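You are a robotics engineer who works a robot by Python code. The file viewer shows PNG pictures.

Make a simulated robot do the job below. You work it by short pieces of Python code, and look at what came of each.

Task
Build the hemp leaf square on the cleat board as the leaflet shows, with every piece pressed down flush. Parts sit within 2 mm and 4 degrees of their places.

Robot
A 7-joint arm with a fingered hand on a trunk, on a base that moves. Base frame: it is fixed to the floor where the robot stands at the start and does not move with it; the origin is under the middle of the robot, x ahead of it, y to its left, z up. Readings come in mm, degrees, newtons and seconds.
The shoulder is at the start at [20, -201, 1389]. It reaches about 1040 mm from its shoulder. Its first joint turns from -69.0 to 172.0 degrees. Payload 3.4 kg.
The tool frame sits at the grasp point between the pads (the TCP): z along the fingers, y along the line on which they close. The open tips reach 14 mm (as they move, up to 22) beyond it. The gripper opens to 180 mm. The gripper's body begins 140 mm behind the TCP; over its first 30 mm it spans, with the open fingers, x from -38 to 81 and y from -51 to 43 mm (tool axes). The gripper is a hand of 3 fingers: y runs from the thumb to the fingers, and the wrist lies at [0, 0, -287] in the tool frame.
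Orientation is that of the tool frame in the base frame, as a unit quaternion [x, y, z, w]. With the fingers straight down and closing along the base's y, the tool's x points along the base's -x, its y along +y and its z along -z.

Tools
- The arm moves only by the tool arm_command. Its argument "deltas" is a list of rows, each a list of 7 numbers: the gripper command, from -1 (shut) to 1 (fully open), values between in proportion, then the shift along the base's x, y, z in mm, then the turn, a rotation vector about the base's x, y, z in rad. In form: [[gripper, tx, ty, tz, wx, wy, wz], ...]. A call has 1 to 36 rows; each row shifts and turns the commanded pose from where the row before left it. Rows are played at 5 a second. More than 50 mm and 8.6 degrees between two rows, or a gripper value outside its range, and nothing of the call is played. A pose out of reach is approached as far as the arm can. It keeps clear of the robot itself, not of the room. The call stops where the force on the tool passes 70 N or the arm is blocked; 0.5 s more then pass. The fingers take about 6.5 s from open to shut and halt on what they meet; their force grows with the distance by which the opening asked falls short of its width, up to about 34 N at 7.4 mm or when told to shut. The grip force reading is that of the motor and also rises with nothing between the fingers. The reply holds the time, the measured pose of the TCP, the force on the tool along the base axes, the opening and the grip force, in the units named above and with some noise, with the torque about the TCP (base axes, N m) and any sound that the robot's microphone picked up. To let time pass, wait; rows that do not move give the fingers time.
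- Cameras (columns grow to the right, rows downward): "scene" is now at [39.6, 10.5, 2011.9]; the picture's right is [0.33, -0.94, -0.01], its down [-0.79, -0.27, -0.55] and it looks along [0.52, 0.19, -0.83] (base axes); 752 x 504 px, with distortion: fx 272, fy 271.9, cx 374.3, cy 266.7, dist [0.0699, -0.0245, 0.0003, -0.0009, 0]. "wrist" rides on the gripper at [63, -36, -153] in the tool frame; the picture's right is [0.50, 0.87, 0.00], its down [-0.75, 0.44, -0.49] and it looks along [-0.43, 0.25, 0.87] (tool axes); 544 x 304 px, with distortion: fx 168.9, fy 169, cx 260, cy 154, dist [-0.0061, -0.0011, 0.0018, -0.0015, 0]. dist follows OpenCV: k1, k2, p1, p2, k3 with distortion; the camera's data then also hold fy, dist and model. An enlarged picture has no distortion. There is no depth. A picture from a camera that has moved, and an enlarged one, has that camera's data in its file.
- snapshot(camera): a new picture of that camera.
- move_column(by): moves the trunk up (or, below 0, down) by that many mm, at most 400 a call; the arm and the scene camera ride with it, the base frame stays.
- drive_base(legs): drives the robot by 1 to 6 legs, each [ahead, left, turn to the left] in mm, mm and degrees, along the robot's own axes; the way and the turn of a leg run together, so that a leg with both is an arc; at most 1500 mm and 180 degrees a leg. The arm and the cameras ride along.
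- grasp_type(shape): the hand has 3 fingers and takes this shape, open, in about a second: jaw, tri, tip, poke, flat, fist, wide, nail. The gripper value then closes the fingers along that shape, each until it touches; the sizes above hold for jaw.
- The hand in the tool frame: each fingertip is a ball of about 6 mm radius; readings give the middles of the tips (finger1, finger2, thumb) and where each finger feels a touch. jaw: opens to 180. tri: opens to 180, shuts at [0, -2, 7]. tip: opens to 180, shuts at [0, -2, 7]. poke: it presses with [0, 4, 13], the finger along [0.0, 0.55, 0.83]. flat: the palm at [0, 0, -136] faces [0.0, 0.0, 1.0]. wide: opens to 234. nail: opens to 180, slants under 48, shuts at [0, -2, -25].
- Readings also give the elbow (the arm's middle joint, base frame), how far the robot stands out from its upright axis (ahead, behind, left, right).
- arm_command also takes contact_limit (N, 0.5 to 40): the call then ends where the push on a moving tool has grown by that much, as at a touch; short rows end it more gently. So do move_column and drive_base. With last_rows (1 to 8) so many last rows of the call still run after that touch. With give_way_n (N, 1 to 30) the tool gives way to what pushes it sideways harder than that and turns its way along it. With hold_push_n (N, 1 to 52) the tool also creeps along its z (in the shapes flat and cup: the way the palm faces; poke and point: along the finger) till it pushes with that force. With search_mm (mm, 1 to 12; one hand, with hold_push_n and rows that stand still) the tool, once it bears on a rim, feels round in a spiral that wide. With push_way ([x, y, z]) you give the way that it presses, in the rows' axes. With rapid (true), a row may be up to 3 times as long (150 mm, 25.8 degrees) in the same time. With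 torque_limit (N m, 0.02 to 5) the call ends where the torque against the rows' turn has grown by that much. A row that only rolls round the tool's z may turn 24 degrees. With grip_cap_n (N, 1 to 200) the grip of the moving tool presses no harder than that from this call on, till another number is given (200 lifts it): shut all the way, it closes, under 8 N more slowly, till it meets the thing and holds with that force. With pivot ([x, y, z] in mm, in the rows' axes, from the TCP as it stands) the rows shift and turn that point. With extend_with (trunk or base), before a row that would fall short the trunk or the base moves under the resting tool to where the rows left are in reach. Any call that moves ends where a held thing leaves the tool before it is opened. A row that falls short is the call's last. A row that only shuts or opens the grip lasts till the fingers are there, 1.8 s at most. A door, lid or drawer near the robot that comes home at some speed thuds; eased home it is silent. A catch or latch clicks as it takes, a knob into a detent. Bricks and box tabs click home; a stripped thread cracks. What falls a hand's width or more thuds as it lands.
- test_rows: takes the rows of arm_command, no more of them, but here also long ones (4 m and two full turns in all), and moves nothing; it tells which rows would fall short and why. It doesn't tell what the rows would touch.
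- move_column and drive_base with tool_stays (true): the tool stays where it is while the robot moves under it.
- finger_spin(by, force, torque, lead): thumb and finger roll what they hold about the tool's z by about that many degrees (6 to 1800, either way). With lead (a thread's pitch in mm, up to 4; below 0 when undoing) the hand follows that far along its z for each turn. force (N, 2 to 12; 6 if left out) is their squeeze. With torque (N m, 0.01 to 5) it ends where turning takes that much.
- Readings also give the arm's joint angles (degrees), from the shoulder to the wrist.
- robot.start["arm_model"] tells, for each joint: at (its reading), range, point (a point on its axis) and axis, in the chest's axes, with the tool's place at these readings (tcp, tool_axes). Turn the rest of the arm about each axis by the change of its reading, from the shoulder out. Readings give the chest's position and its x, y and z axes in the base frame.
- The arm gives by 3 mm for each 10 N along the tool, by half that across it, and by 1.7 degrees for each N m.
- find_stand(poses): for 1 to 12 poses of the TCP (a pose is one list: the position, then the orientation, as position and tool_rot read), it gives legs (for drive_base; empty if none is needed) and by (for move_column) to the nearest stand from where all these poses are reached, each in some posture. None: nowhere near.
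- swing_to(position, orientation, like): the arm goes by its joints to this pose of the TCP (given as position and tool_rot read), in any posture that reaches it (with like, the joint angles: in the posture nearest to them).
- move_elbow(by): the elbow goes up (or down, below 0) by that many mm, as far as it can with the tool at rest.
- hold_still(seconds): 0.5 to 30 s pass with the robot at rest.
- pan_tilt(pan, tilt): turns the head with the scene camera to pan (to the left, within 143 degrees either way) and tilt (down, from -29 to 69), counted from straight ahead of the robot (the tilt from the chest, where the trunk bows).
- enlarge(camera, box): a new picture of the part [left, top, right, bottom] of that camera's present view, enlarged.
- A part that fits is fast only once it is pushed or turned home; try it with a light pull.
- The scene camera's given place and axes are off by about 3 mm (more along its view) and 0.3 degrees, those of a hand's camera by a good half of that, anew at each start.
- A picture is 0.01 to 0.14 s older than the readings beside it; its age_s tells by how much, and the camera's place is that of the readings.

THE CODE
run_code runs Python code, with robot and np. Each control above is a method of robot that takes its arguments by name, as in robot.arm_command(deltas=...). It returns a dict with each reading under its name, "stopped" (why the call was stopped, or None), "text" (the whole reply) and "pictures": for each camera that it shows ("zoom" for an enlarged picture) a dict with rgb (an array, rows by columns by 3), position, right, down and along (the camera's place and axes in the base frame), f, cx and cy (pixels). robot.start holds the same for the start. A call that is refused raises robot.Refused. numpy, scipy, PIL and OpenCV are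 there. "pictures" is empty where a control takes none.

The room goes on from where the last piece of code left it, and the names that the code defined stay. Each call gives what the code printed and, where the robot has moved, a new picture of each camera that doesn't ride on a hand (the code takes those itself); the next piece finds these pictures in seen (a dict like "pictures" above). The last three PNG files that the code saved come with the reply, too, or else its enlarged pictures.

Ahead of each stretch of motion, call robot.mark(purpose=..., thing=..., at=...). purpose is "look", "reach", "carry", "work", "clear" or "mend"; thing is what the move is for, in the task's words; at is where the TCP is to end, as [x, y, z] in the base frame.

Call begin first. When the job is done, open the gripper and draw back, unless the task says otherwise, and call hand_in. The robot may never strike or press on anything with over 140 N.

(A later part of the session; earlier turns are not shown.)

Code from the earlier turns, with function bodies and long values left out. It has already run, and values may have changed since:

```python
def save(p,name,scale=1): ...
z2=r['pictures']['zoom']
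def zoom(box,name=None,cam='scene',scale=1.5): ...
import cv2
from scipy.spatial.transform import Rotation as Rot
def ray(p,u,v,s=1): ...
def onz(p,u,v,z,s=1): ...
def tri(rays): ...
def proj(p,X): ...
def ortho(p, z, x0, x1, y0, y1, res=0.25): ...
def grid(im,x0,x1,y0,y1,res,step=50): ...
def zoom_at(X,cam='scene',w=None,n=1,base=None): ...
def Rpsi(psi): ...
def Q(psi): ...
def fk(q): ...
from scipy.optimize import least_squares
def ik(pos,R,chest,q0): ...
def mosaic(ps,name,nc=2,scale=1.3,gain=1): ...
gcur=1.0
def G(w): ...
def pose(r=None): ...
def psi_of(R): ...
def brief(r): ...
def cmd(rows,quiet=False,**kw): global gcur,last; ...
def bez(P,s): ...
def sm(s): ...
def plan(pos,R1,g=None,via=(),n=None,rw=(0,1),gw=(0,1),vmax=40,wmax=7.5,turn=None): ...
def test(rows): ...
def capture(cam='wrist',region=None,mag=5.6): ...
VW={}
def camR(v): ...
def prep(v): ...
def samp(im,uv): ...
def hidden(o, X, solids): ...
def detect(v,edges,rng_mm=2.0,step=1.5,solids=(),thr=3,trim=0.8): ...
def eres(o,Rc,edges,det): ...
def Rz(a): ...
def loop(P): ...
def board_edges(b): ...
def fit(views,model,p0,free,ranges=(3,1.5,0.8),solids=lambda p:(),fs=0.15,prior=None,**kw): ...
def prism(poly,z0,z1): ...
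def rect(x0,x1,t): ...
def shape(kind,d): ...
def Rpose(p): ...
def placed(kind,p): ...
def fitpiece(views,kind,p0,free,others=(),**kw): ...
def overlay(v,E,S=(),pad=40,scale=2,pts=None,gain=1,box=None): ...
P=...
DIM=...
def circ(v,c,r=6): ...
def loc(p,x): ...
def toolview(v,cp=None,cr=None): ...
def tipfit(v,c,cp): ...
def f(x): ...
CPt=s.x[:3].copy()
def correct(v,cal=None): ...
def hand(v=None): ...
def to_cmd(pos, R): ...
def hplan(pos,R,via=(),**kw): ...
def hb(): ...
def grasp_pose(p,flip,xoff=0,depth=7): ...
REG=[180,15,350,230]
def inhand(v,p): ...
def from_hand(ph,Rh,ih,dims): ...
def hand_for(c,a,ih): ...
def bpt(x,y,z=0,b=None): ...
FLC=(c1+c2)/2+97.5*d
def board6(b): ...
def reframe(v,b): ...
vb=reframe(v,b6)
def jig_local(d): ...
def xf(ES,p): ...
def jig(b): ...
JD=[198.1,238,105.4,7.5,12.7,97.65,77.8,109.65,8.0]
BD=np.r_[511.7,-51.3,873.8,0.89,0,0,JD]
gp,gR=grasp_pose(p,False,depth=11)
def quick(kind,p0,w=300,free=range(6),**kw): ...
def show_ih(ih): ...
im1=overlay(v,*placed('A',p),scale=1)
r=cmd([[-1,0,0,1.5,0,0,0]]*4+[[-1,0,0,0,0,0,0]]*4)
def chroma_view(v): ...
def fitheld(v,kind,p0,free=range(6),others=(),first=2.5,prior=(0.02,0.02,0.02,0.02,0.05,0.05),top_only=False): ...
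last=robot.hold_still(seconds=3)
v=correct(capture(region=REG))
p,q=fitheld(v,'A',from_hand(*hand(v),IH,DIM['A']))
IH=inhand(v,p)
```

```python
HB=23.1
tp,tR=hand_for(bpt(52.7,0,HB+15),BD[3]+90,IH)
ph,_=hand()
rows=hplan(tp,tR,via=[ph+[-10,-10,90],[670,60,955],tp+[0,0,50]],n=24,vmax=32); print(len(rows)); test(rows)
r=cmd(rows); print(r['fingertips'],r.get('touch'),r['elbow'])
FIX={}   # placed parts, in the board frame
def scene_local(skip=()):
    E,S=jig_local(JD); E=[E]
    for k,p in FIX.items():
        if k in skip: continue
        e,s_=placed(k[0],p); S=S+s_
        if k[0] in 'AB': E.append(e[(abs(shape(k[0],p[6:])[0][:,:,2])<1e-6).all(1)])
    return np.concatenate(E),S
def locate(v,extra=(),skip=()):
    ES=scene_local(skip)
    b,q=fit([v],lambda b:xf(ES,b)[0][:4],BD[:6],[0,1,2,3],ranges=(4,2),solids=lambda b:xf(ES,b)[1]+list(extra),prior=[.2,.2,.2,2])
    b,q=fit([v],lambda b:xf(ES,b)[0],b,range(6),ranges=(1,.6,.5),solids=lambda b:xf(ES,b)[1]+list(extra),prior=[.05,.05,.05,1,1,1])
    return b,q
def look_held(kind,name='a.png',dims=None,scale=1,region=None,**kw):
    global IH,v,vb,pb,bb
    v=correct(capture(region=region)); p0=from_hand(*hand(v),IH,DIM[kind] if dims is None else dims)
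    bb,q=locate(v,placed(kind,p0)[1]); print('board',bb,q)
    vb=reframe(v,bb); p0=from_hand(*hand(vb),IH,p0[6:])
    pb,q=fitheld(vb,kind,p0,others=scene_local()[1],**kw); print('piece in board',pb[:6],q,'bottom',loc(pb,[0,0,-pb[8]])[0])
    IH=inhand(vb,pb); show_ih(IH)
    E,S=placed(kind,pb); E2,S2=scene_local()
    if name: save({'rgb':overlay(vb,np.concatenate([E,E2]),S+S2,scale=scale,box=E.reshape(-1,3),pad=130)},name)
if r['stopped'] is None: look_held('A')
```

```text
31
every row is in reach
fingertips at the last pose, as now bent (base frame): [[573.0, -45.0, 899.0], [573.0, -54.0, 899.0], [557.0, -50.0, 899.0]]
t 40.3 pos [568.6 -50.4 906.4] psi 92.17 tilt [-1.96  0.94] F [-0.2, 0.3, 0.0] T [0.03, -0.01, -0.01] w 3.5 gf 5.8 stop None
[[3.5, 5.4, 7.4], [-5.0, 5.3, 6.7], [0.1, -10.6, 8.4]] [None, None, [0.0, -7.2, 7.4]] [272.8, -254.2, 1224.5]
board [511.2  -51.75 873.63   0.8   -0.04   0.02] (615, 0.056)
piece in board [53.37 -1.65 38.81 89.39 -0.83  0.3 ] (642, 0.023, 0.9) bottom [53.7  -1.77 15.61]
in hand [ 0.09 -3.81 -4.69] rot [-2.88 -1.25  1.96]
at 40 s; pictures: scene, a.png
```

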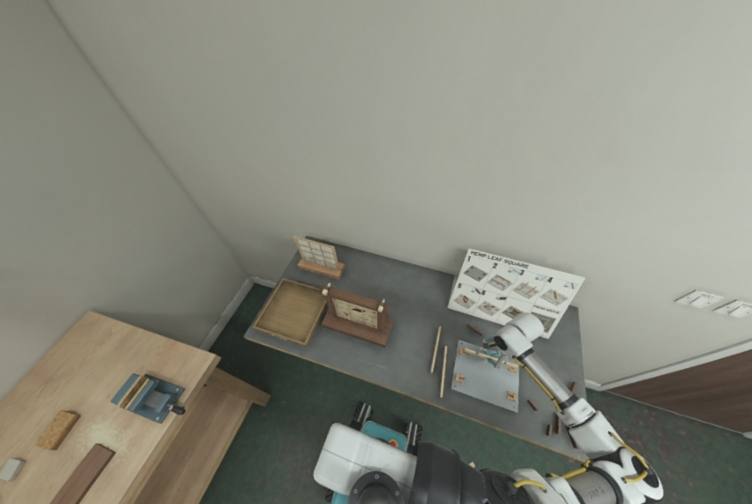

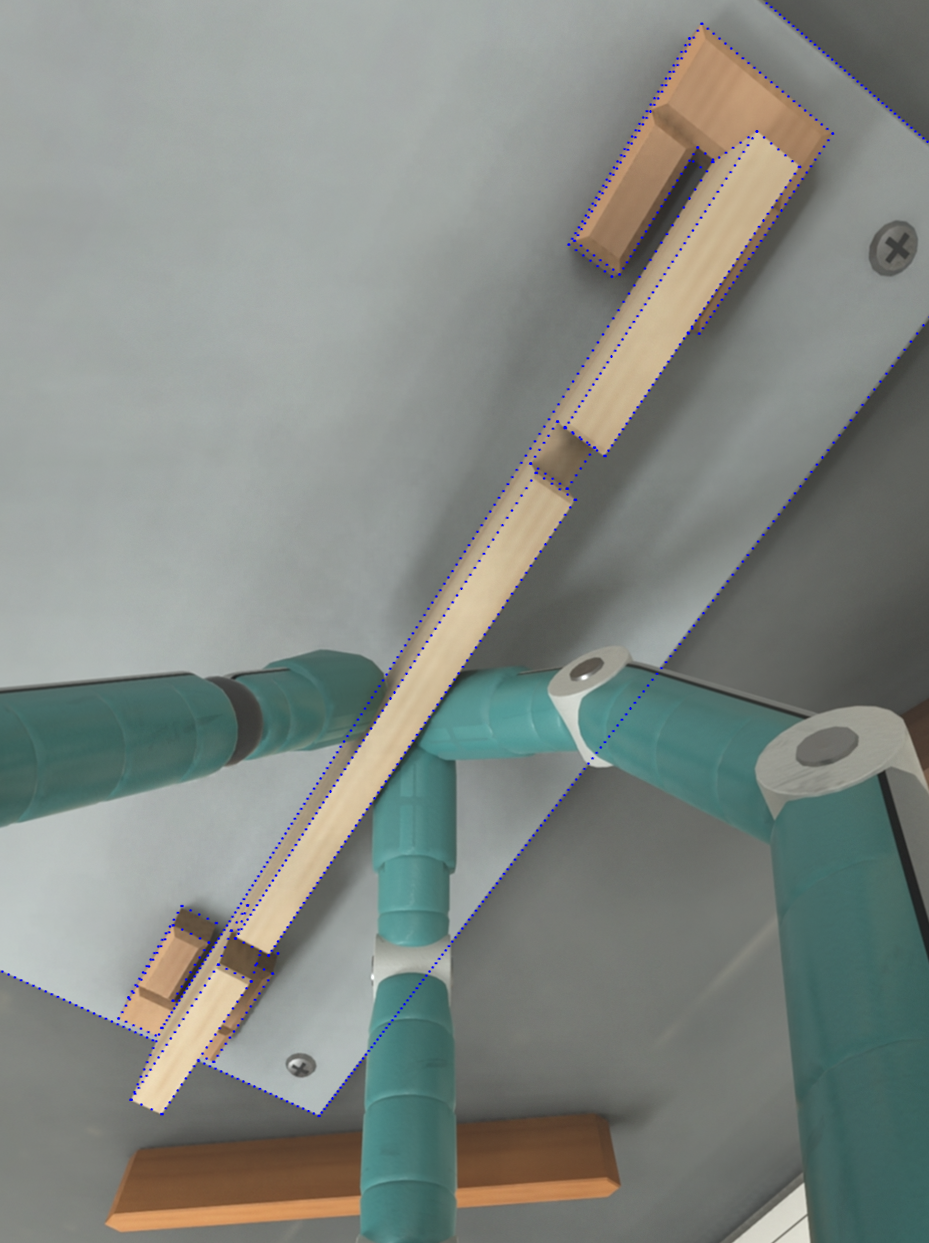

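```python
def rel_rows(c,a,n=3,g=None,rot=1.0):
    ph,Rh=hand(vb); tp,tR=hand_for(c,a,IH); Rb=Rz(BD[3])
    w=Rot.from_matrix(tR@Rh.T).as_rotvec()*rot
    tp=np.array(c)-[0,0,pb[8]]-Rot.from_rotvec(w).as_matrix()@Rh@(IH[0]+IH[1]@[0,0,-pb[8]])
    d=Rb@(tp-ph); w=Rb@w; print('shift',d,'turn',np.degrees(w))
    return [[gcur if g is None else g,*(d/n),*(w/n)] for i in range(n)]
cmd(rel_rows([52.7,0,HB+10.7],90),contact_limit=4)
look_held('A',None)
```

```text
shift [-0.76  1.7  -5.06] turn [0.29 0.84 0.61]
t 41.2 pos [568.  -47.8 902.5] psi 92.80 tilt [-2.87  1.31] F [0.1, -1.2, 0.2] T [-0.01, 0.01, 0.02] w 3.5 gf 6.1 stop None
board [511.44 -51.73 873.48   0.87   0.     0.07] (605, 0.064)
piece in board [52.75  0.66 33.87 90.03 -0.01 -0.27] (651, 0.025, 0.94) bottom [52.76  0.77 10.67]
in hand [ 0.09 -3.77 -4.49] rot [-2.81 -1.18  1.95]
at 41 s; pictures: scene, 406_zoom.png, 407_zoom.png, 408_zoom.png
```

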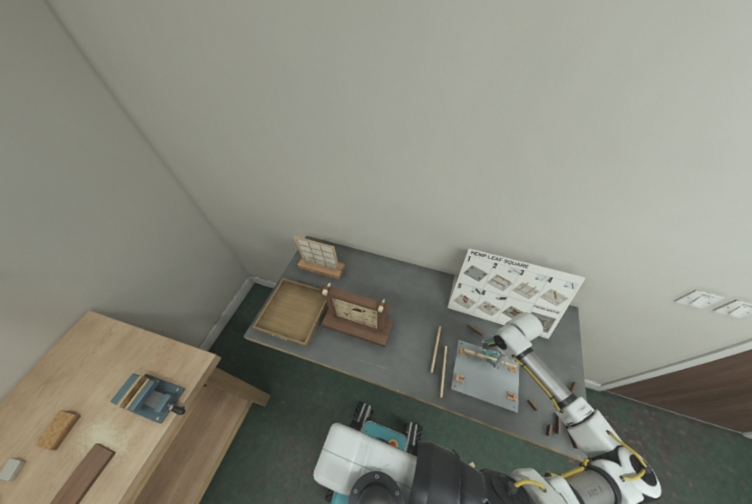

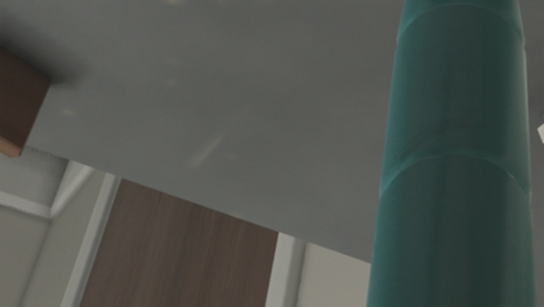

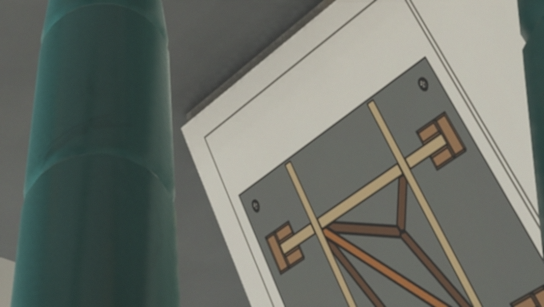

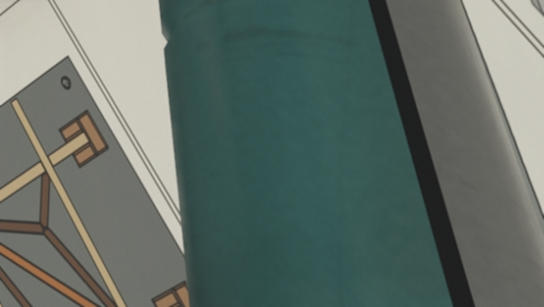

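```python
rows=[[-1,0,-0.55,-1.0,0,0,0]]+[[-1,0,0,-1.8,0,0,0]]*6
cmd(rows,contact_limit=5)
look_held('A',scale=0.7)
```

```text
t 42.9 pos [568.  -48.3 890.8] psi 92.96 tilt [-2.79  1.39] F [1.0, -1.0, 1.8] T [-0.05, 0.01, 0.0] w 3.5 gf 5.8 stop None
board [512.9  -50.36 874.55   0.85   0.08   0.1 ] (549, 0.052)
piece in board [52.48  0.51 23.14 90.01 -0.09  0.1 ] (596, 0.022, 0.95) bottom [52.52  0.47 -0.06]
in hand [-0.06 -3.7  -4.81] rot [-2.81 -1.48  1.99]
at 43 s; pictures: scene, a.png
```

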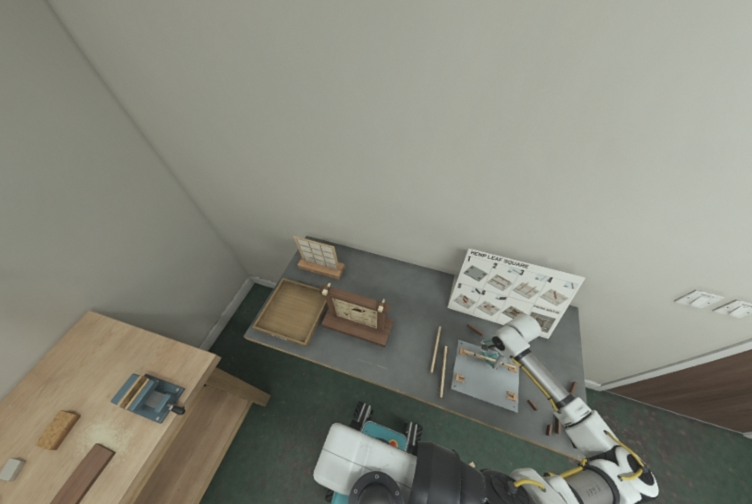

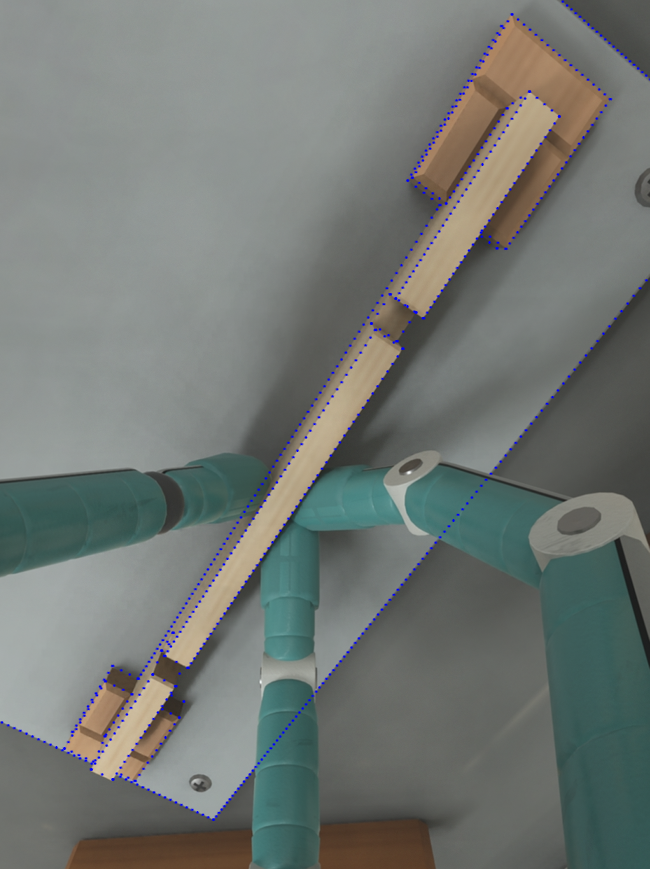

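```python
FIX['A2']=np.r_[52.7,0,HB,90,0,0,DIM['A']]
robot.mark(purpose='clear',thing='second notched bar',at=[568,-48,940])
cmd([[G(28),0,0,0,0,0,0]])
robot.mark(purpose='mend',thing='fallen notched bar',at=[200,-220,10])
p0,_=pose()
rows=plan([220,-330,960],180,via=[p0+[0,0,130],[420,-330,1010]],n=18); print(len(rows)); test(rows)
r=cmd(rows); print(r['elbow'],r['joint angles'],r['joints allow a turn about the tool\'s z of'])
w=robot.snapshot(camera='wrist')['pictures']['wrist']; save(w,'w.png',2)
zf=zoom_at(FLC,cam='wrist',w=80); zs=zoom_at(FLC,w=80); mosaic([zf,zs],'a.png',2,1)
```

```text
t 44.3 pos [566.8 -47.4 889.8] psi 92.80 tilt [-2.87  1.31] F [0.3, 0.0, 0.5] T [0.0, -0.01, 0.0] w 27.3 gf 0.1 stop None
22
every row is in reach
fingertips at the last pose, as now bent (base frame): [[202.0, -320.0, 953.0], [238.0, -321.0, 953.0], [221.0, -352.0, 952.0]]
t 49.6 pos [ 218.7 -331.8  959.6] psi 180.23 tilt [-0.23  0.11] F [0.0, -0.3, 0.2] T [0.01, 0.01, -0.02] w 26.9 gf 0.0 stop None
[10.3, -279.9, 1547.6] [32.7, 124.1, -89.2, 132.6, 77.4, -34.4, -74.8] [250.0, -100.0]
at 50 s; pictures: scene, w.png, a.png
```

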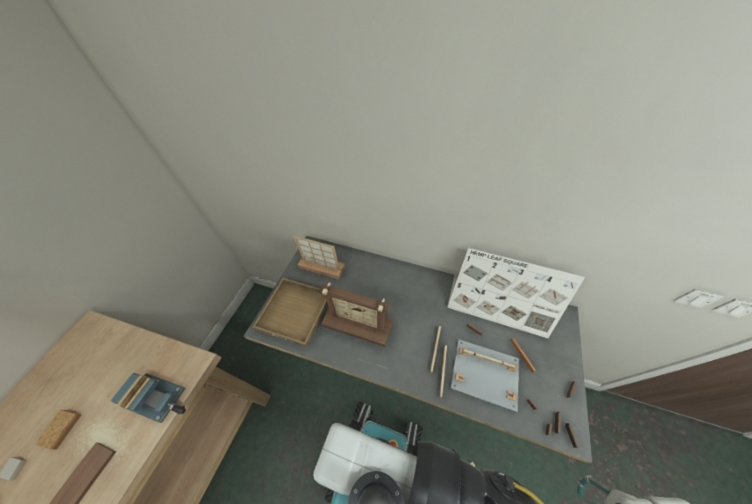

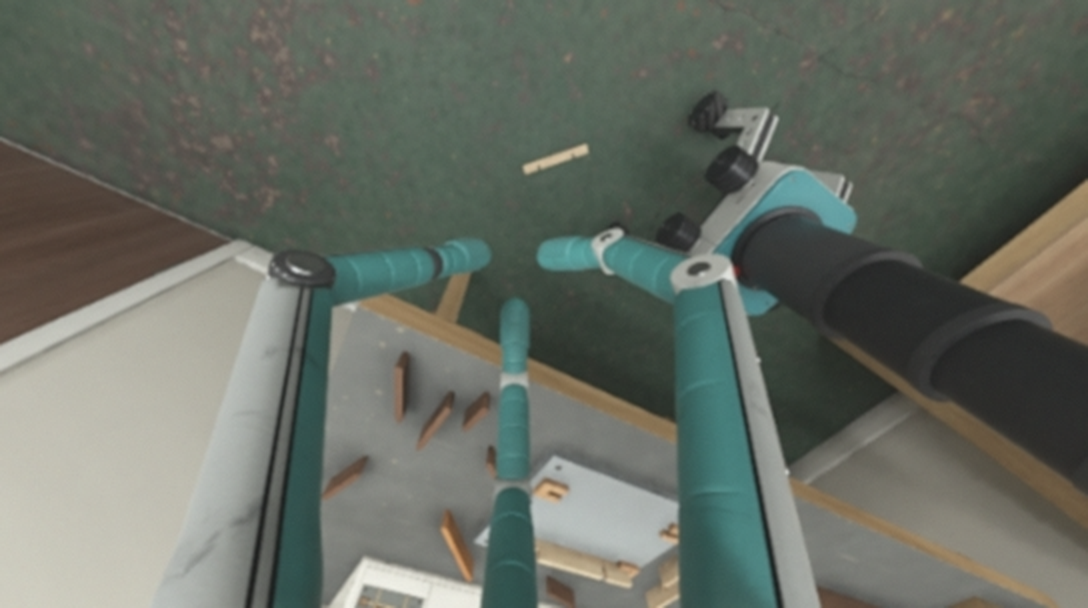

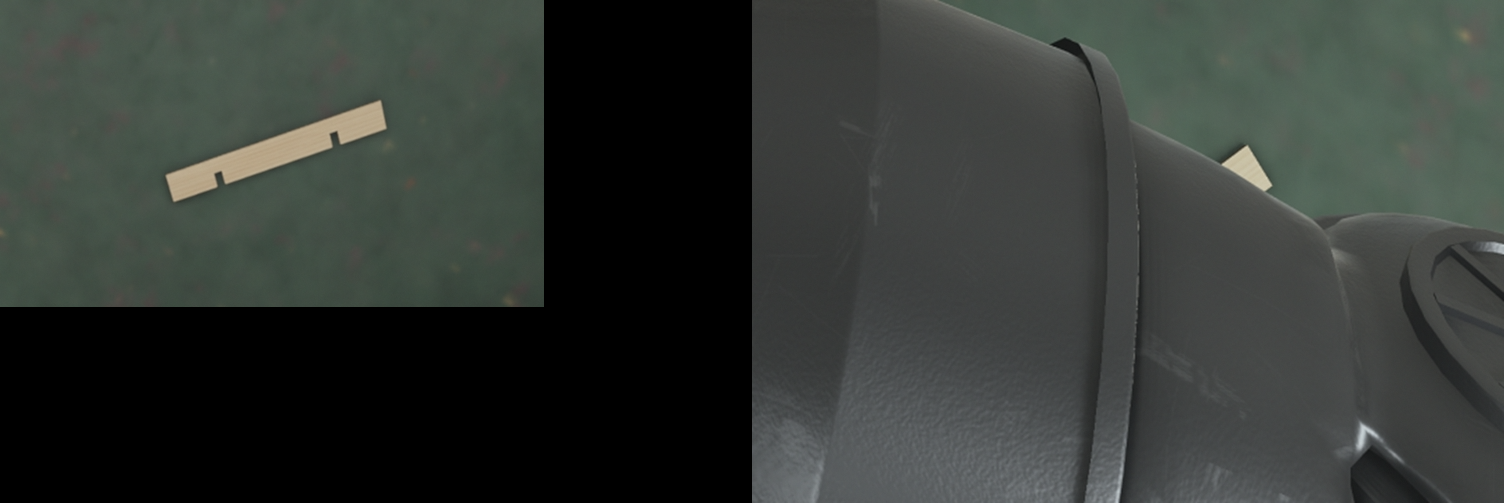

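```python
correct(zf)
cs=np.array([onz(zf,u,v_,7) for u,v_ in [(165.5,175),(173.5,202),(387,128),(380.5,100)]]); print(cs)
FLC=cs.mean(0); d=(cs[2]+cs[3]-cs[0]-cs[1]); d/=np.linalg.norm(d); FA=np.degrees(np.arctan2(d[1],d[0])); print(FLC,FA)
def Rh_(phi):
    a=np.radians(phi); z=np.array([np.cos(a),np.sin(a),0]); y=np.array([0,0,1.]); return np.stack([np.cross(y,z),y,z],1)
rows=plan([333,-105,880],Rh_(40),n=20); test(rows)
g=FLC+53*d
test(plan([g[0],g[1],500],FA,n=20))
print(robot.find_stand(poses=[[g[0],g[1],-12]+Q(FA)])['text'])
print(robot.find_stand(poses=[[333,-105,875]+list(Rot.from_matrix(Rh_(40)).as_quat()),[370,-146,882]+Q(130),[370,-146,930]+Q(130)])['text'])
ch=np.array(last['chest position']); q=np.array(last['joint angles'])
for pos,R in [([333,-105,875],Rh_(40)),([370,-146,882],Rpsi(130)),([370,-146,930],Rpsi(130))]:
    q,e=ik(np.array(pos,float),R,ch,q); print(q.round(0),e,(fk(q)[2][3]+ch).round(0))
# table front edge
print(onz(z2,946,719,861.6,1.5),onz(z2,0,405,861.6,1.5))
im=np.zeros((8,8,3),np.uint8); save({'rgb':im},'a.png')
```

```text
[[ 260.8  -290.54    7.  ]
 [ 276.64 -272.73    7.  ]
 [ 129.25 -141.96    7.  ]
 [ 114.1  -159.96    7.  ]]
[ 195.2 -216.3    7. ] 138.37396288782028
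every row is in reach
fingertips at the last pose, as now bent (base frame): [[330.0, -86.0, 890.0], [352.0, -113.0, 890.0], [341.0, -99.0, 859.0]]
every row is in reach
fingertips at the last pose, as now bent (base frame): [[151.0, -161.0, 493.0], [178.0, -185.0, 493.0], [144.0, -196.0, 492.0]]
legs: [[-75.0, -150.0, 0.0]]
by: -400.0
legs: []
by: -100.0
[   5.   72. -102.   88.   53.   86.  -16.] 0.026698474744162027 [ 115. -301. 1242.]
[ 29.  91. -76. 135.  54. -58.  15.] 0.02399033112431275 [ 127. -329. 1375.]
[ 31.  96. -72. 140.  60. -61.  13.] 0.001641833845449212 [ 112. -329. 1405.]
[ 348.18 -416.11  861.6 ] [332.24 412.58 861.6 ]
at 50 s; pictures: scene, a.png
```

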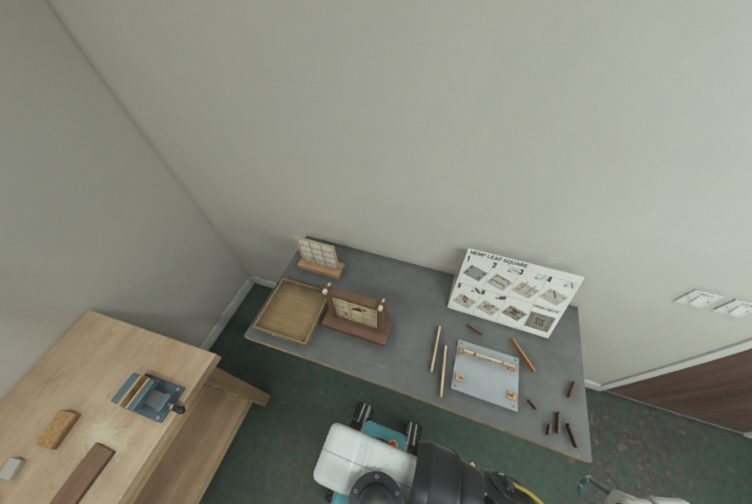

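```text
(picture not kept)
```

```python
robot.mark(purpose='mend',thing='fallen notched bar',at=[float(g[0]),float(g[1]),5])
last=robot.grasp_type(shape='nail'); gcur=1.0; brief(last)
p0,_=pose()
rows=plan([g[0],g[1],540],FA,via=[[190,-290,750]],g=G(50),n=22); test(rows)
r=cmd(rows); print(r['text'])
```

```text
t 50.5 pos [ 220.5 -331.1  960.4] psi 180.34 tilt [-0.23  0.11] F [0.1, 0.1, 0.4] T [-0.01, -0.01, -0.01] w 178.5 gf 0.1 stop None
every row is in reach
fingertips at the last pose, as now bent (base frame): [[125.0, -90.0, 532.0], [249.0, -200.0, 532.0], [91.0, -252.0, 533.0]]
t 55.6 pos [ 155.1 -180.9  539.9] psi 138.06 tilt [-0.19 -0.17] F [-0.1, -0.1, 0.0] T [-0.01, 0.0, 0.0] w 53.6 gf 6.1 stop None
t: 55.6
position: [155.1, -180.9, 539.9]
tool_rot: [0.358, 0.934, -0.002, -0.001]
force: [-0.1, -0.1, 0.0]
wrist_torque: [-0.01, 0.0, 0.0]
width: 53.6
grasp_force: 6.1
shape: nail
fingertips: [[25.7, 15.3, -17.6], [-25.3, 15.1, -17.4], [-0.6, -29.6, -18.1]]
joint angles: [10.5, 61.1, -108.0, 77.7, -16.9, -17.5, 66.7]
elbow: [137.3, -265.8, 1180.4]
joints allow a turn about the tool's z of: [350.0, -290.0]
trunk travel left (down, up): [-495.0, 48.0]
robot x, y, heading: [88.9, 257.7, 0.2]
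stands out: [272.0, 275.0, 264.0, 603.0]
chest position: [90.5, 249.9, 1389.1]
chest axes: [[1.0, -0.0001, -0.0018], [0.0001, 1.0, 0.0059], [0.0018, -0.0059, 1.0]]
head pan, tilt: [19.3, 56.5]
at 56 s; pictures: scene
```

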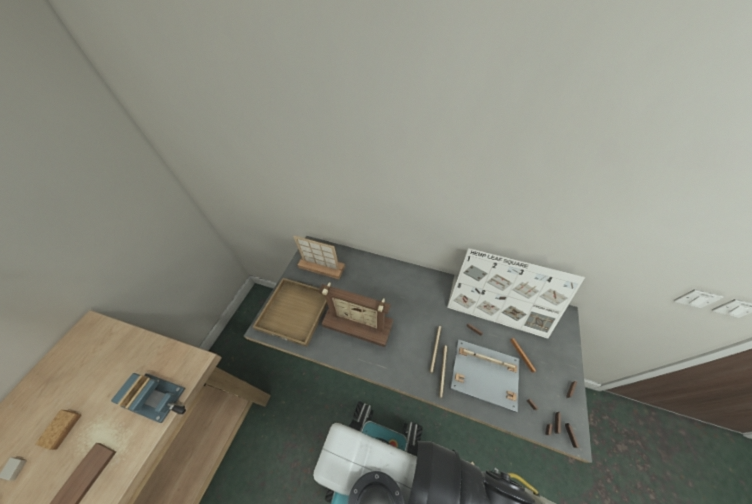

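```python
last=robot.move_column(by=-400); brief(last); print(last['elbow'],last['trunk travel left (down, up)'])
last=robot.move_column(by=-85); brief(last); print(last['text'])
v=VW['f1']=correct(capture()); save(v,'a.png',0.7); hb()
```

```text
t 61.2 pos [ 156.9 -179.3  139.1] psi 138.16 tilt [-0.19 -0.17] F [0.0, -0.1, 0.5] T [-0.02, 0.03, -0.03] w 50.0 gf 0.0 stop None
[98.2, -247.4, 779.1] [-95.0, 448.0]
t 62.9 pos [ 156.  -178.9   55.7] psi 138.16 tilt [-0.19 -0.17] F [-0.2, -0.3, -0.2] T [-0.04, 0.01, 0.0] w 50.0 gf 0.0 stop None
t: 62.9
position: [156.0, -178.9, 55.7]
tool_rot: [0.357, 0.934, -0.002, -0.001]
force: [-0.2, -0.3, -0.2]
wrist_torque: [-0.04, 0.01, 0.0]
width: 50.0
grasp_force: 0.0
shape: nail
fingertips: [[27.3, 15.8, -22.1], [-27.4, 14.6, -22.3], [0.0, -31.3, -22.2]]
joint angles: [-17.1, 47.2, -35.2, 79.3, -11.5, -16.1, 19.1]
elbow: [75.4, -215.0, 696.1]
trunk travel left (down, up): [-10.0, 533.0]
robot x, y, heading: [89.0, 257.6, 0.2]
stands out: [586.0, 272.0, 264.0, 557.0]
chest position: [252.9, 251.6, 902.5]
chest axes: [[0.8417, 0.0028, -0.54], [0.0001, 1.0, 0.0054], [0.54, -0.0046, 0.8417]]
head pan, tilt: [19.3, 56.5]
hand [ 156.36 -180.53   53.9 ] psi 138.21 tilt [-0.26 -0.11]
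at 63 s; pictures: scene, a.png
```

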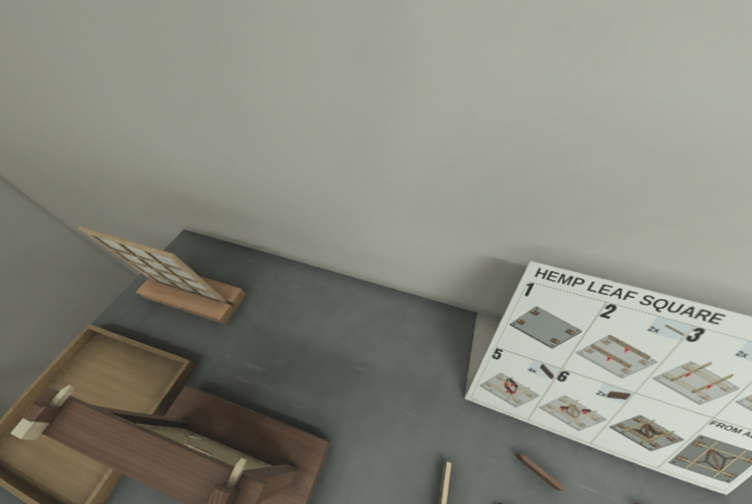

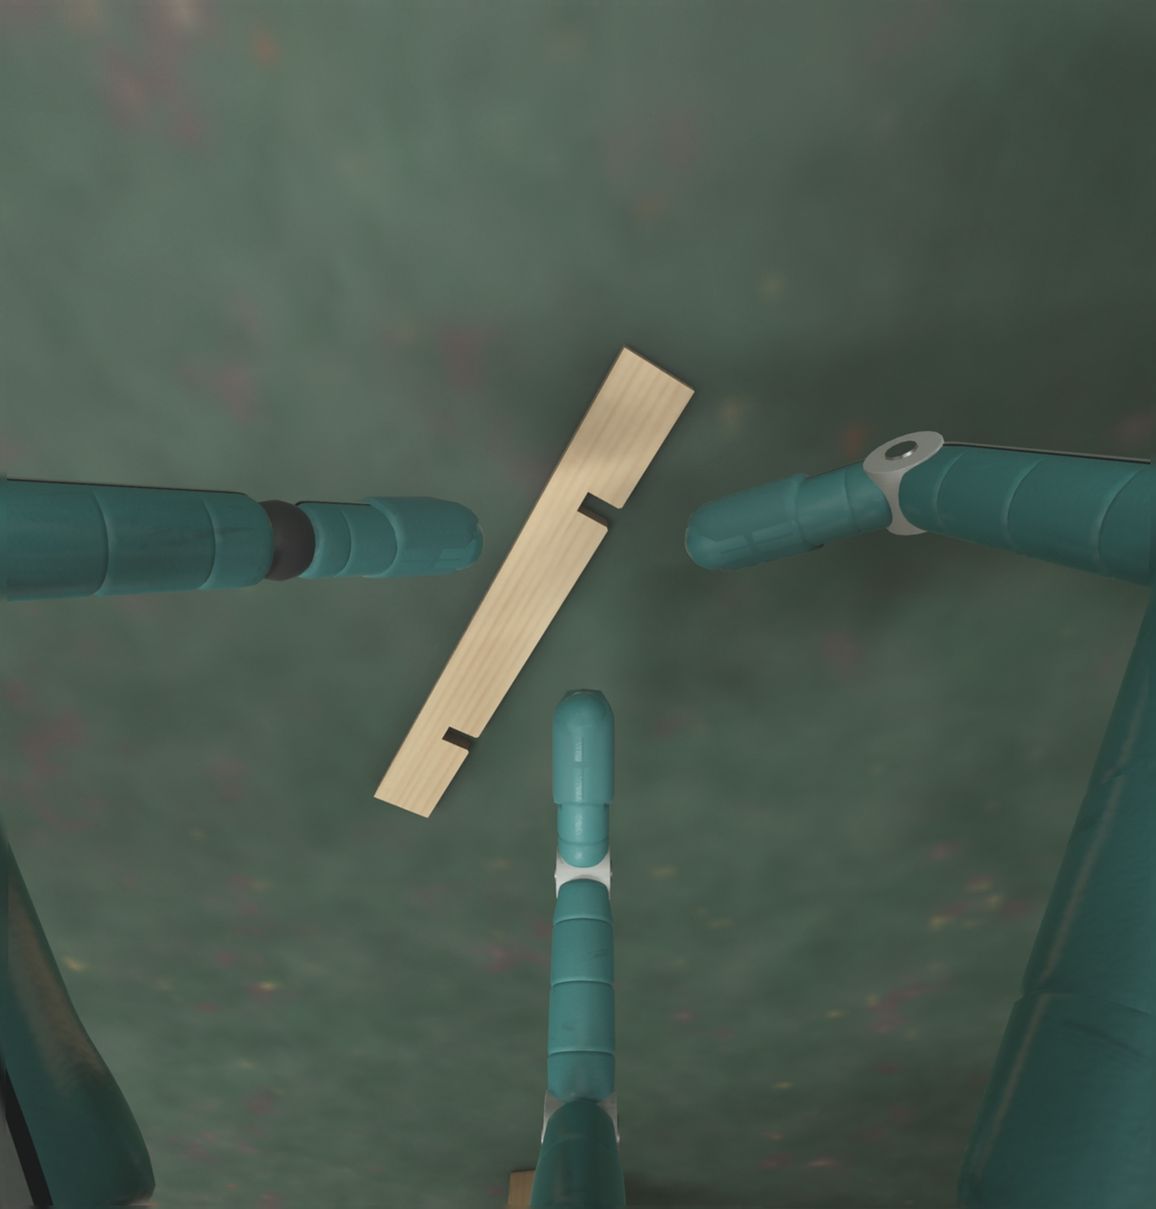

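```python
def floorprep(v):
    prep(v); b=cv2.GaussianBlur(v['rgb'].astype(np.float32),(0,0),1.5)
    v['mask']=cv2.dilate(((b[...,2]-b[...,0])>0.22*b[...,2]+3).astype(np.uint8),np.ones((11,11),np.uint8)); return v
floorprep(v)
cs=np.array([onz(v,u,v_,7,0.7) for u,v_ in [(374,796),(428,818),(695,391),(625,347)]]); print(cs)
d=(cs[2]+cs[3]-cs[0]-cs[1]); FA=np.degrees(np.arctan2(d[1],d[0]))
pf,q=fitpiece([v],'A',np.r_[(cs[1]+cs[2])/2-[0,0,3.5],FA,90,0,DIM['A']],[0,1,2,3],ranges=(2,1,.6)); print(pf[:6],q)
gc=loc(pf,[52.7,0,-11.55])[0]; gR=Rpsi(pf[3]); zfl=pf[2]-3.55
gp=gc-gR@[0,-6.3,0]; gp[2]=zfl-16+5; print(gp)
rows=hplan(gp,gR,n=8); test(rows)
r=cmd(rows,contact_limit=3); print(r['chest position'],r['fingertips'])
v=VW['f2']=floorprep(correct(capture(region=[150,30,370,260])))
pf,q=fitpiece([v],'A',pf,[0,1,2,3],ranges=(3,2,1,.6)); print(pf[:6],q); ph,Rh=hb(); print((loc(pf,[52.7,0,-11.55])[0]-ph)@Rh)
save({'rgb':overlay(v,*placed('A',pf),scale=1,pad=200)},'a.png')
```

```text
[[ 260.46 -290.74    7.  ]
 [ 276.53 -273.4     7.  ]
 [ 130.66 -143.35    7.  ]
 [ 115.02 -160.82    7.  ]]
[ 203.44 -208.45    3.74  138.26   90.      0.  ] (497, 0.252)
[ 160.62 -177.29  -10.81]
every row is in reach
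fingertips at the last pose, as now bent (base frame): [[150.0, -147.0, 11.0], [190.0, -184.0, 12.0], [139.0, -201.0, 12.0]]
t 67.0 pos [ 159.4 -177.5  -10.6] psi 138.16 tilt [-0.23 -0.28] F [-0.3, 0.4, -0.5] T [-0.04, -0.01, 0.0] w 50.0 gf 0.1 stop None
[252.8, 251.9, 902.5] [[27.3, 15.8, -22.1], [-27.4, 14.6, -22.3], [0.0, -31.3, -22.2]]
[ 204.37 -207.41    5.58  138.38   90.      0.  ] (486, 0.146)
hand [ 160.31 -178.48   -9.4 ] psi 138.22 tilt [-0.21 -0.21]
[  0.55  -3.99 -14.96]
at 67 s; pictures: scene, a.png
```

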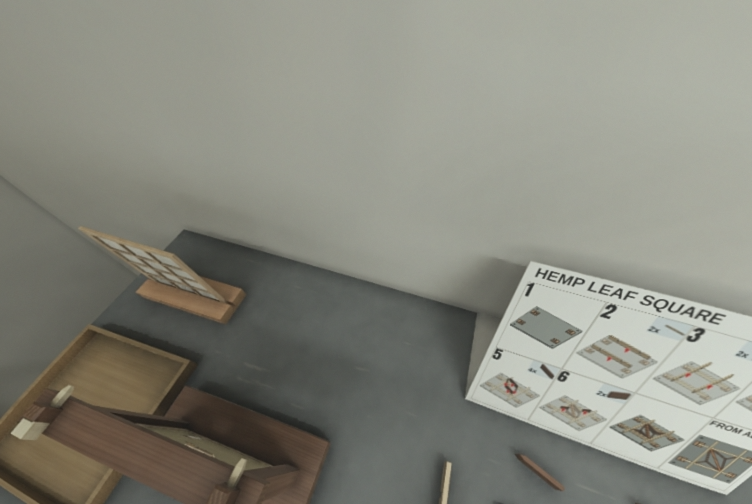

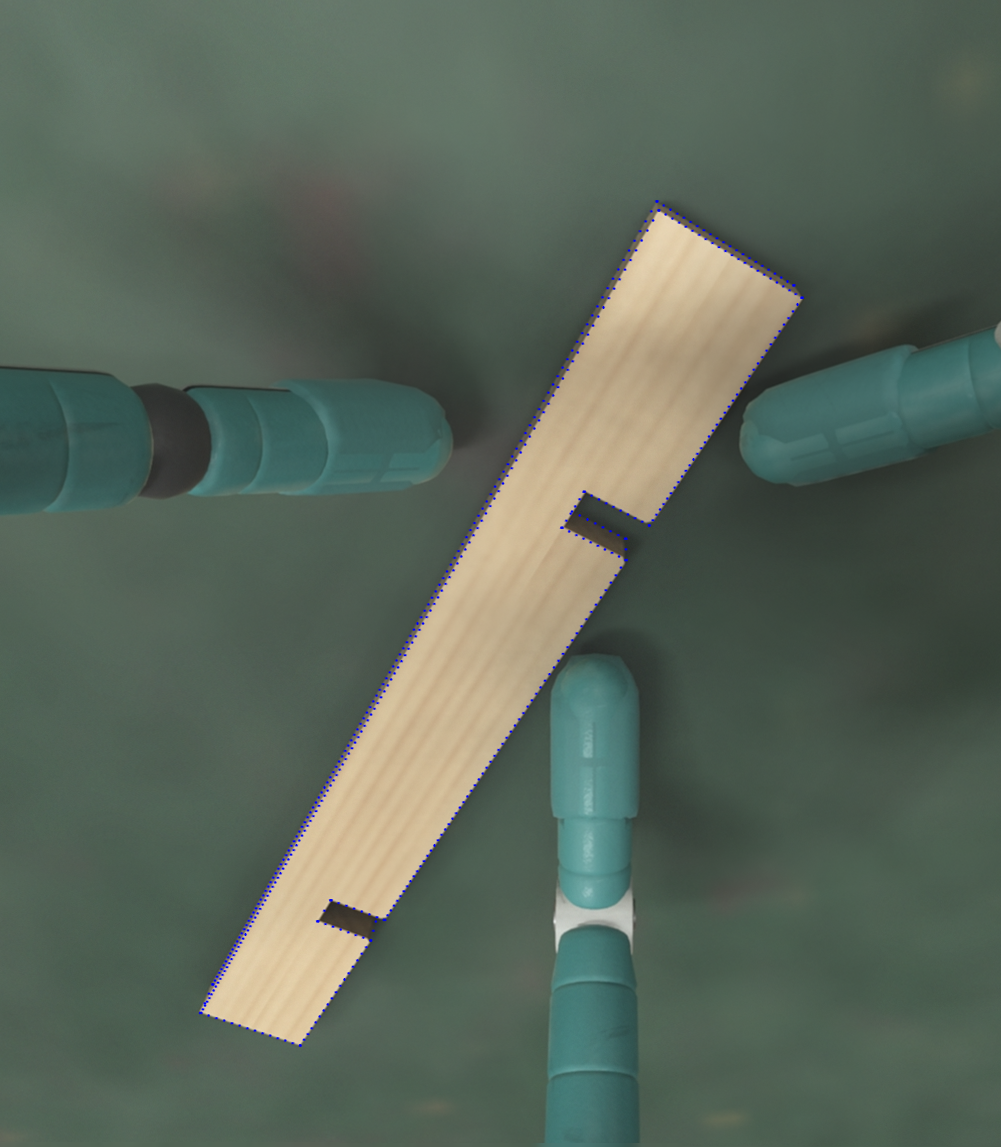

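```python
dy=Rh[:,1]*2.3
cmd([[gcur,dy[0],dy[1],-2,0,0,0]])
r=cmd([[gcur,0,0,0,0,0,0]]*7,hold_push_n=3); print(r['fingertips'],r.get('touch'),r.get('mean force'))
r=cmd([[-1,0,0,0,0,0,0]]*6,hold_push_n=3,grip_cap_n=5); print(r['fingertips'],r.get('touch'),r.get('mean force'))
v1=floorprep(correct(capture(region=[150,30,370,260])))
r=cmd([[-1,0,0,4,0,0,0],[-1,0,0,8,0,0,0],[-1,0,0,8,0,0,0]]); print(r['fingertips'],r.get('touch'))
v=VW['f3']=floorprep(correct(capture(region=[150,30,370,260])))
mosaic([v1,v],'a.png',2,0.6)
```

```text
t 67.6 pos [ 160.8 -177.1  -12.1] psi 138.16 tilt [-0.23 -0.28] F [0.4, -0.6, -1.3] T [0.02, -0.05, 0.04] w 50.0 gf 0.1 stop None
t 69.3 pos [ 161.6 -175.7  -15.5] psi 138.16 tilt [-0.23 -0.28] F [0.3, 0.5, 4.9] T [-0.02, 0.01, -0.05] w 49.7 gf 0.1 stop None
[[27.3, 15.8, -22.1], [-27.4, 14.6, -22.3], [0.0, -31.3, -22.2]] [[23.6, 16.2, -15.6], [-22.6, 17.6, -15.0], [-0.2, -31.0, -15.2]] [-0.01, 0.09, 1.12]
t 74.1 pos [ 161.7 -176.6  -17.4] psi 138.16 tilt [ 0.17 -0.19] F [-0.2, -0.3, 3.0] T [0.0, 0.06, 0.04] w 23.7 gf 5.2 stop None
[[8.7, 5.0, -26.2], [-4.2, 5.8, -23.1], [-0.4, -25.6, -24.8]] [[8.4, 0.9, -24.4], [-2.4, 0.2, -21.2], [0.6, -23.2, -24.5]] [-0.38, -0.6, 3.01]
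t 75.2 pos [ 161.9 -175.8    1.7] psi 138.16 tilt [ 0.21 -0.08] F [-0.6, 1.3, -0.2] T [0.04, 0.02, 0.0] w 23.4 gf 4.9 stop None
[[8.7, 5.0, -26.2], [-4.2, 5.8, -23.1], [-0.4, -25.6, -24.8]] [[8.6, 1.6, -25.1], [-3.5, 0.6, -20.7], [0.0, -21.5, -25.4]]
at 75 s; pictures: scene, a.png
```

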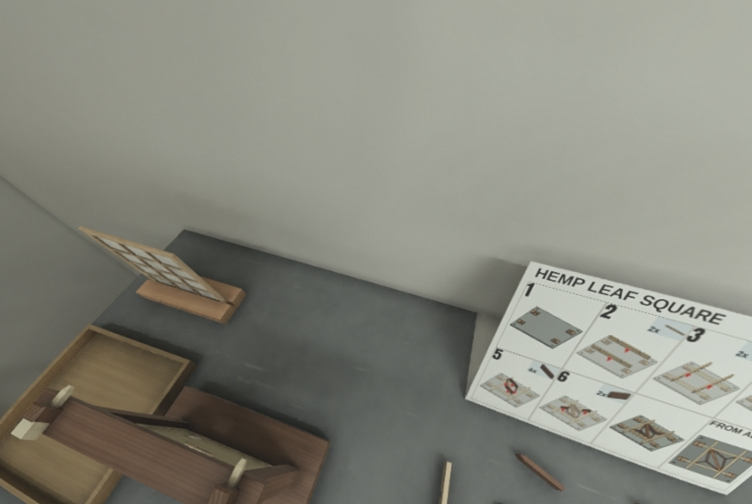

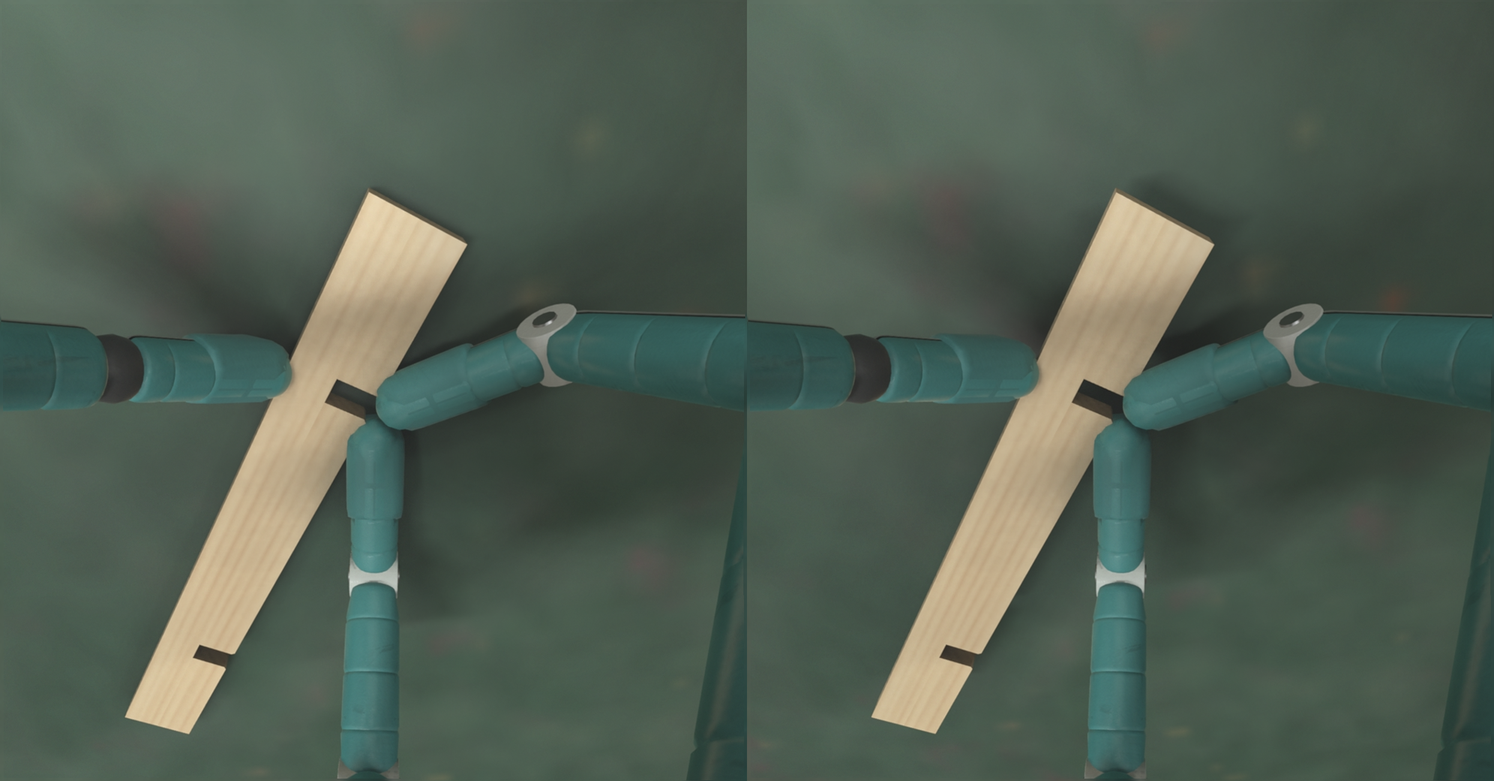

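```python
def flatfit(v,p0,first=3):
    El=shape('A',DIM['A'])[0]; R=Rpose(p0); side=np.sign((v['position']-p0[:3])@R[:,1])
    idx=np.where((El[:,:,1]*side>0).all(1))[0]
    return fit([v],lambda p:placed('A',p)[0][idx],p0,range(6),ranges=(first,2,1,.6,.5),step=1,prior=[.02,.02,.02,.02,.05,.05])
for vv in (v1,v):
    ph,Rh=hand(vv); zt=ph[2]+24.5
    cs=np.array([onz(vv,u,v_,zt,0.6) for u,v_ in [(125,717),(189,734),(467,244),(370,192)]]); d=(cs[2]+cs[3]-cs[0]-cs[1])
    pf,q=flatfit(vv,np.r_[(cs[1]+cs[2])/2-[0,0,3.5],np.degrees(np.arctan2(d[1],d[0])),90,0,DIM['A']]); print(pf[:6],q)
    IH=inhand(vv,pf); print(IH[0],'\n',IH[1]*100)
    print('tips in bar frame',(np.array(last['fingertips'])-IH[0])@IH[1])
save({'rgb':overlay(v,*placed('A',pf),scale=1,pad=100)},'a.png')
```

```text
[ 199.68 -205.8     6.94  142.06   89.61   -0.56] (450, 0.057)
[-47.31   3.87 -23.49] 
 [[  99.81   -0.72    6.05]
 [  -6.05   -0.65   99.81]
 [  -0.68 -100.     -0.69]]
tips in bar frame [[ 55.85   2.3    4.53]
 [ 42.91  -0.71   4.53]
 [ 48.61   1.17 -26.57]]
[ 201.15 -205.92   26.48  141.64   88.53   -0.1 ] (450, 0.059)
[-47.7    3.93 -23.18] 
 [[ 99.83  -0.5    5.87]
 [ -5.88  -2.46  99.8 ]
 [ -0.35 -99.97  -2.49]]
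tips in bar frame [[ 56.25   2.71   4.45]
 [ 43.31  -0.34   4.42]
 [ 48.96   2.11 -26.66]]
at 75 s; pictures: a.png
```

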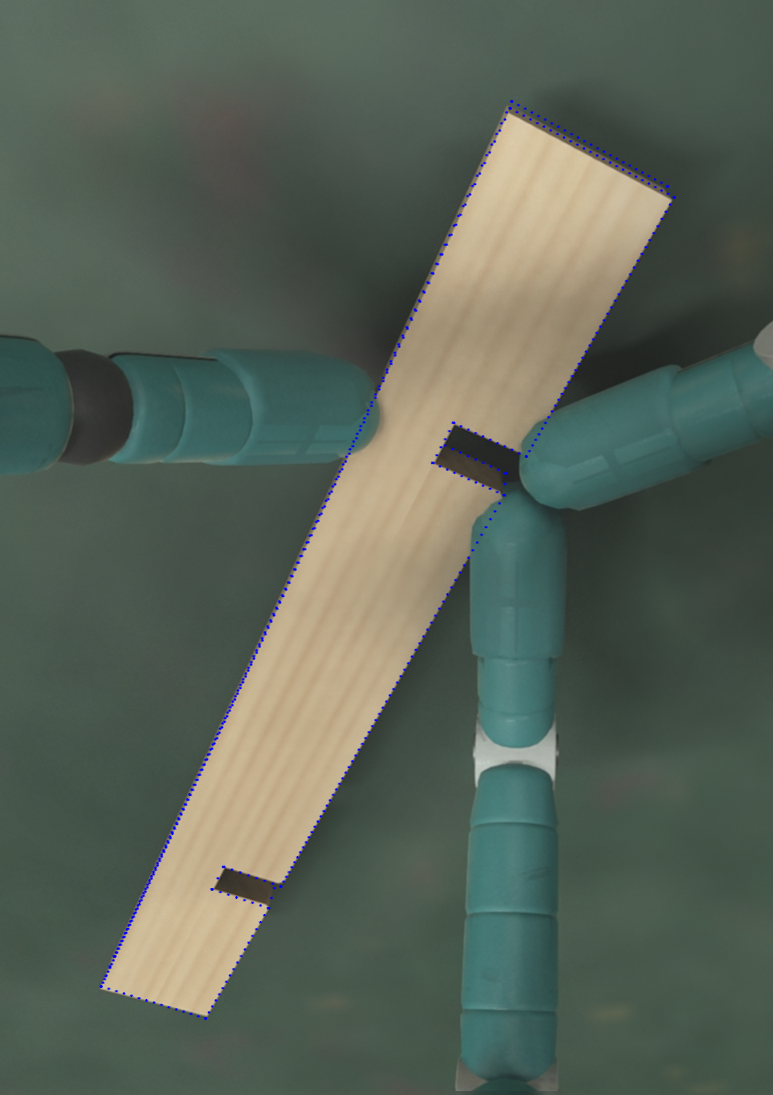

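```python
def flat_corners(v):
    im=cv2.GaussianBlur(v['rgb'].astype(np.float32),(0,0),0.8)
    ph,Rh=hand(v); pf0=from_hand_full(ph,Rh,IH)
    return pf0
def from_hand_full(ph,Rh,ih):
    R=Rh@ih[1]
    s=least_squares(lambda x:Rot.from_matrix(Rpose(np.r_[0,0,0,x]).T@R).as_rotvec(),from_hand(ph,Rh,ih,[])[3:6])
    return np.r_[ph+Rh@ih[0],s.x,DIM['A']]
def flat_ih(v):
    # fit in the tool frame, near face only, on brightness
    w=toolview(floorprep(v),CPt); El=shape('A',DIM['A'])[0]; side=np.sign((CPt-IH[0])@IH[1][:,1]); E0=El[(El[:,:,1]*side>0).all(1)]
    def mod(x): return E0@(Rot.from_rotvec(np.radians(x[3:])).as_matrix()@IH[1]).T+IH[0]+x[:3]
    x,q=fit([w],mod,np.zeros(6),range(6),ranges=(3,2,1.2,1.2,.6),step=.7,prior=[.01]*6)
    R=Rot.from_rotvec(np.radians(x[3:])).as_matrix()@IH[1]; ih=(IH[0]+x[:3],R)
    print('pos',ih[0],'long axis',R[:,0]*100,'up',R[:,2]*100,q); print('tips in bar',((np.array(last['fingertips'])-ih[0])@R).tolist())
    return ih,overlay(w,mod(x),scale=1,pad=60)
IH,im1=flat_ih(v)
last=robot.move_column(by=200); brief(last); print(last['fingertips'],last.get('touch'),last['chest position'],last['trunk travel left (down, up)'])
v=correct(capture(region=[150,30,370,260])); IH,im2=flat_ih(v); mosaic([im1,im2],'a.png',2,0.9)
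```

```text
pos [-47.72   3.94 -23.17] long axis [99.83 -5.87 -0.34] up [ 5.86 99.79 -2.72] (638, 0.059)
tips in bar [[56.26759313424374, 2.720907094704287, 4.445170735397982], [43.332441819675026, -0.3352494433344768, 4.40312689858354], [48.975810977830456, 2.1902357756789006, -26.66235730741791]]
t 78.3 pos [ 161.5 -175.3  199.4] psi 138.16 tilt [ 0.11 -0.04] F [-0.1, 0.3, 0.1] T [-0.06, -0.02, 0.02] w 23.7 gf 4.0 stop None
[[10.1, 5.9, -26.2], [-4.2, 5.8, -23.1], [-0.4, -25.6, -24.8]] [[10.2, 0.7, -23.8], [-2.9, 0.2, -19.6], [-0.4, -21.5, -24.1]] [143.5, 252.0, 1103.1] [-210.0, 333.0]
pos [-47.69   3.56 -22.76] long axis [99.83 -5.73 -0.48] up [ 5.73 99.83  1.13] (635, 0.05)
tips in bar [[57.58109390834724, 3.227282216029408, 5.610547159059145], [43.29565215368671, 0.18535341224543514, 4.725774291645648], [48.89657738368447, 1.5058647314242244, -26.42187227152017]]
at 78 s; pictures: scene, a.png
```

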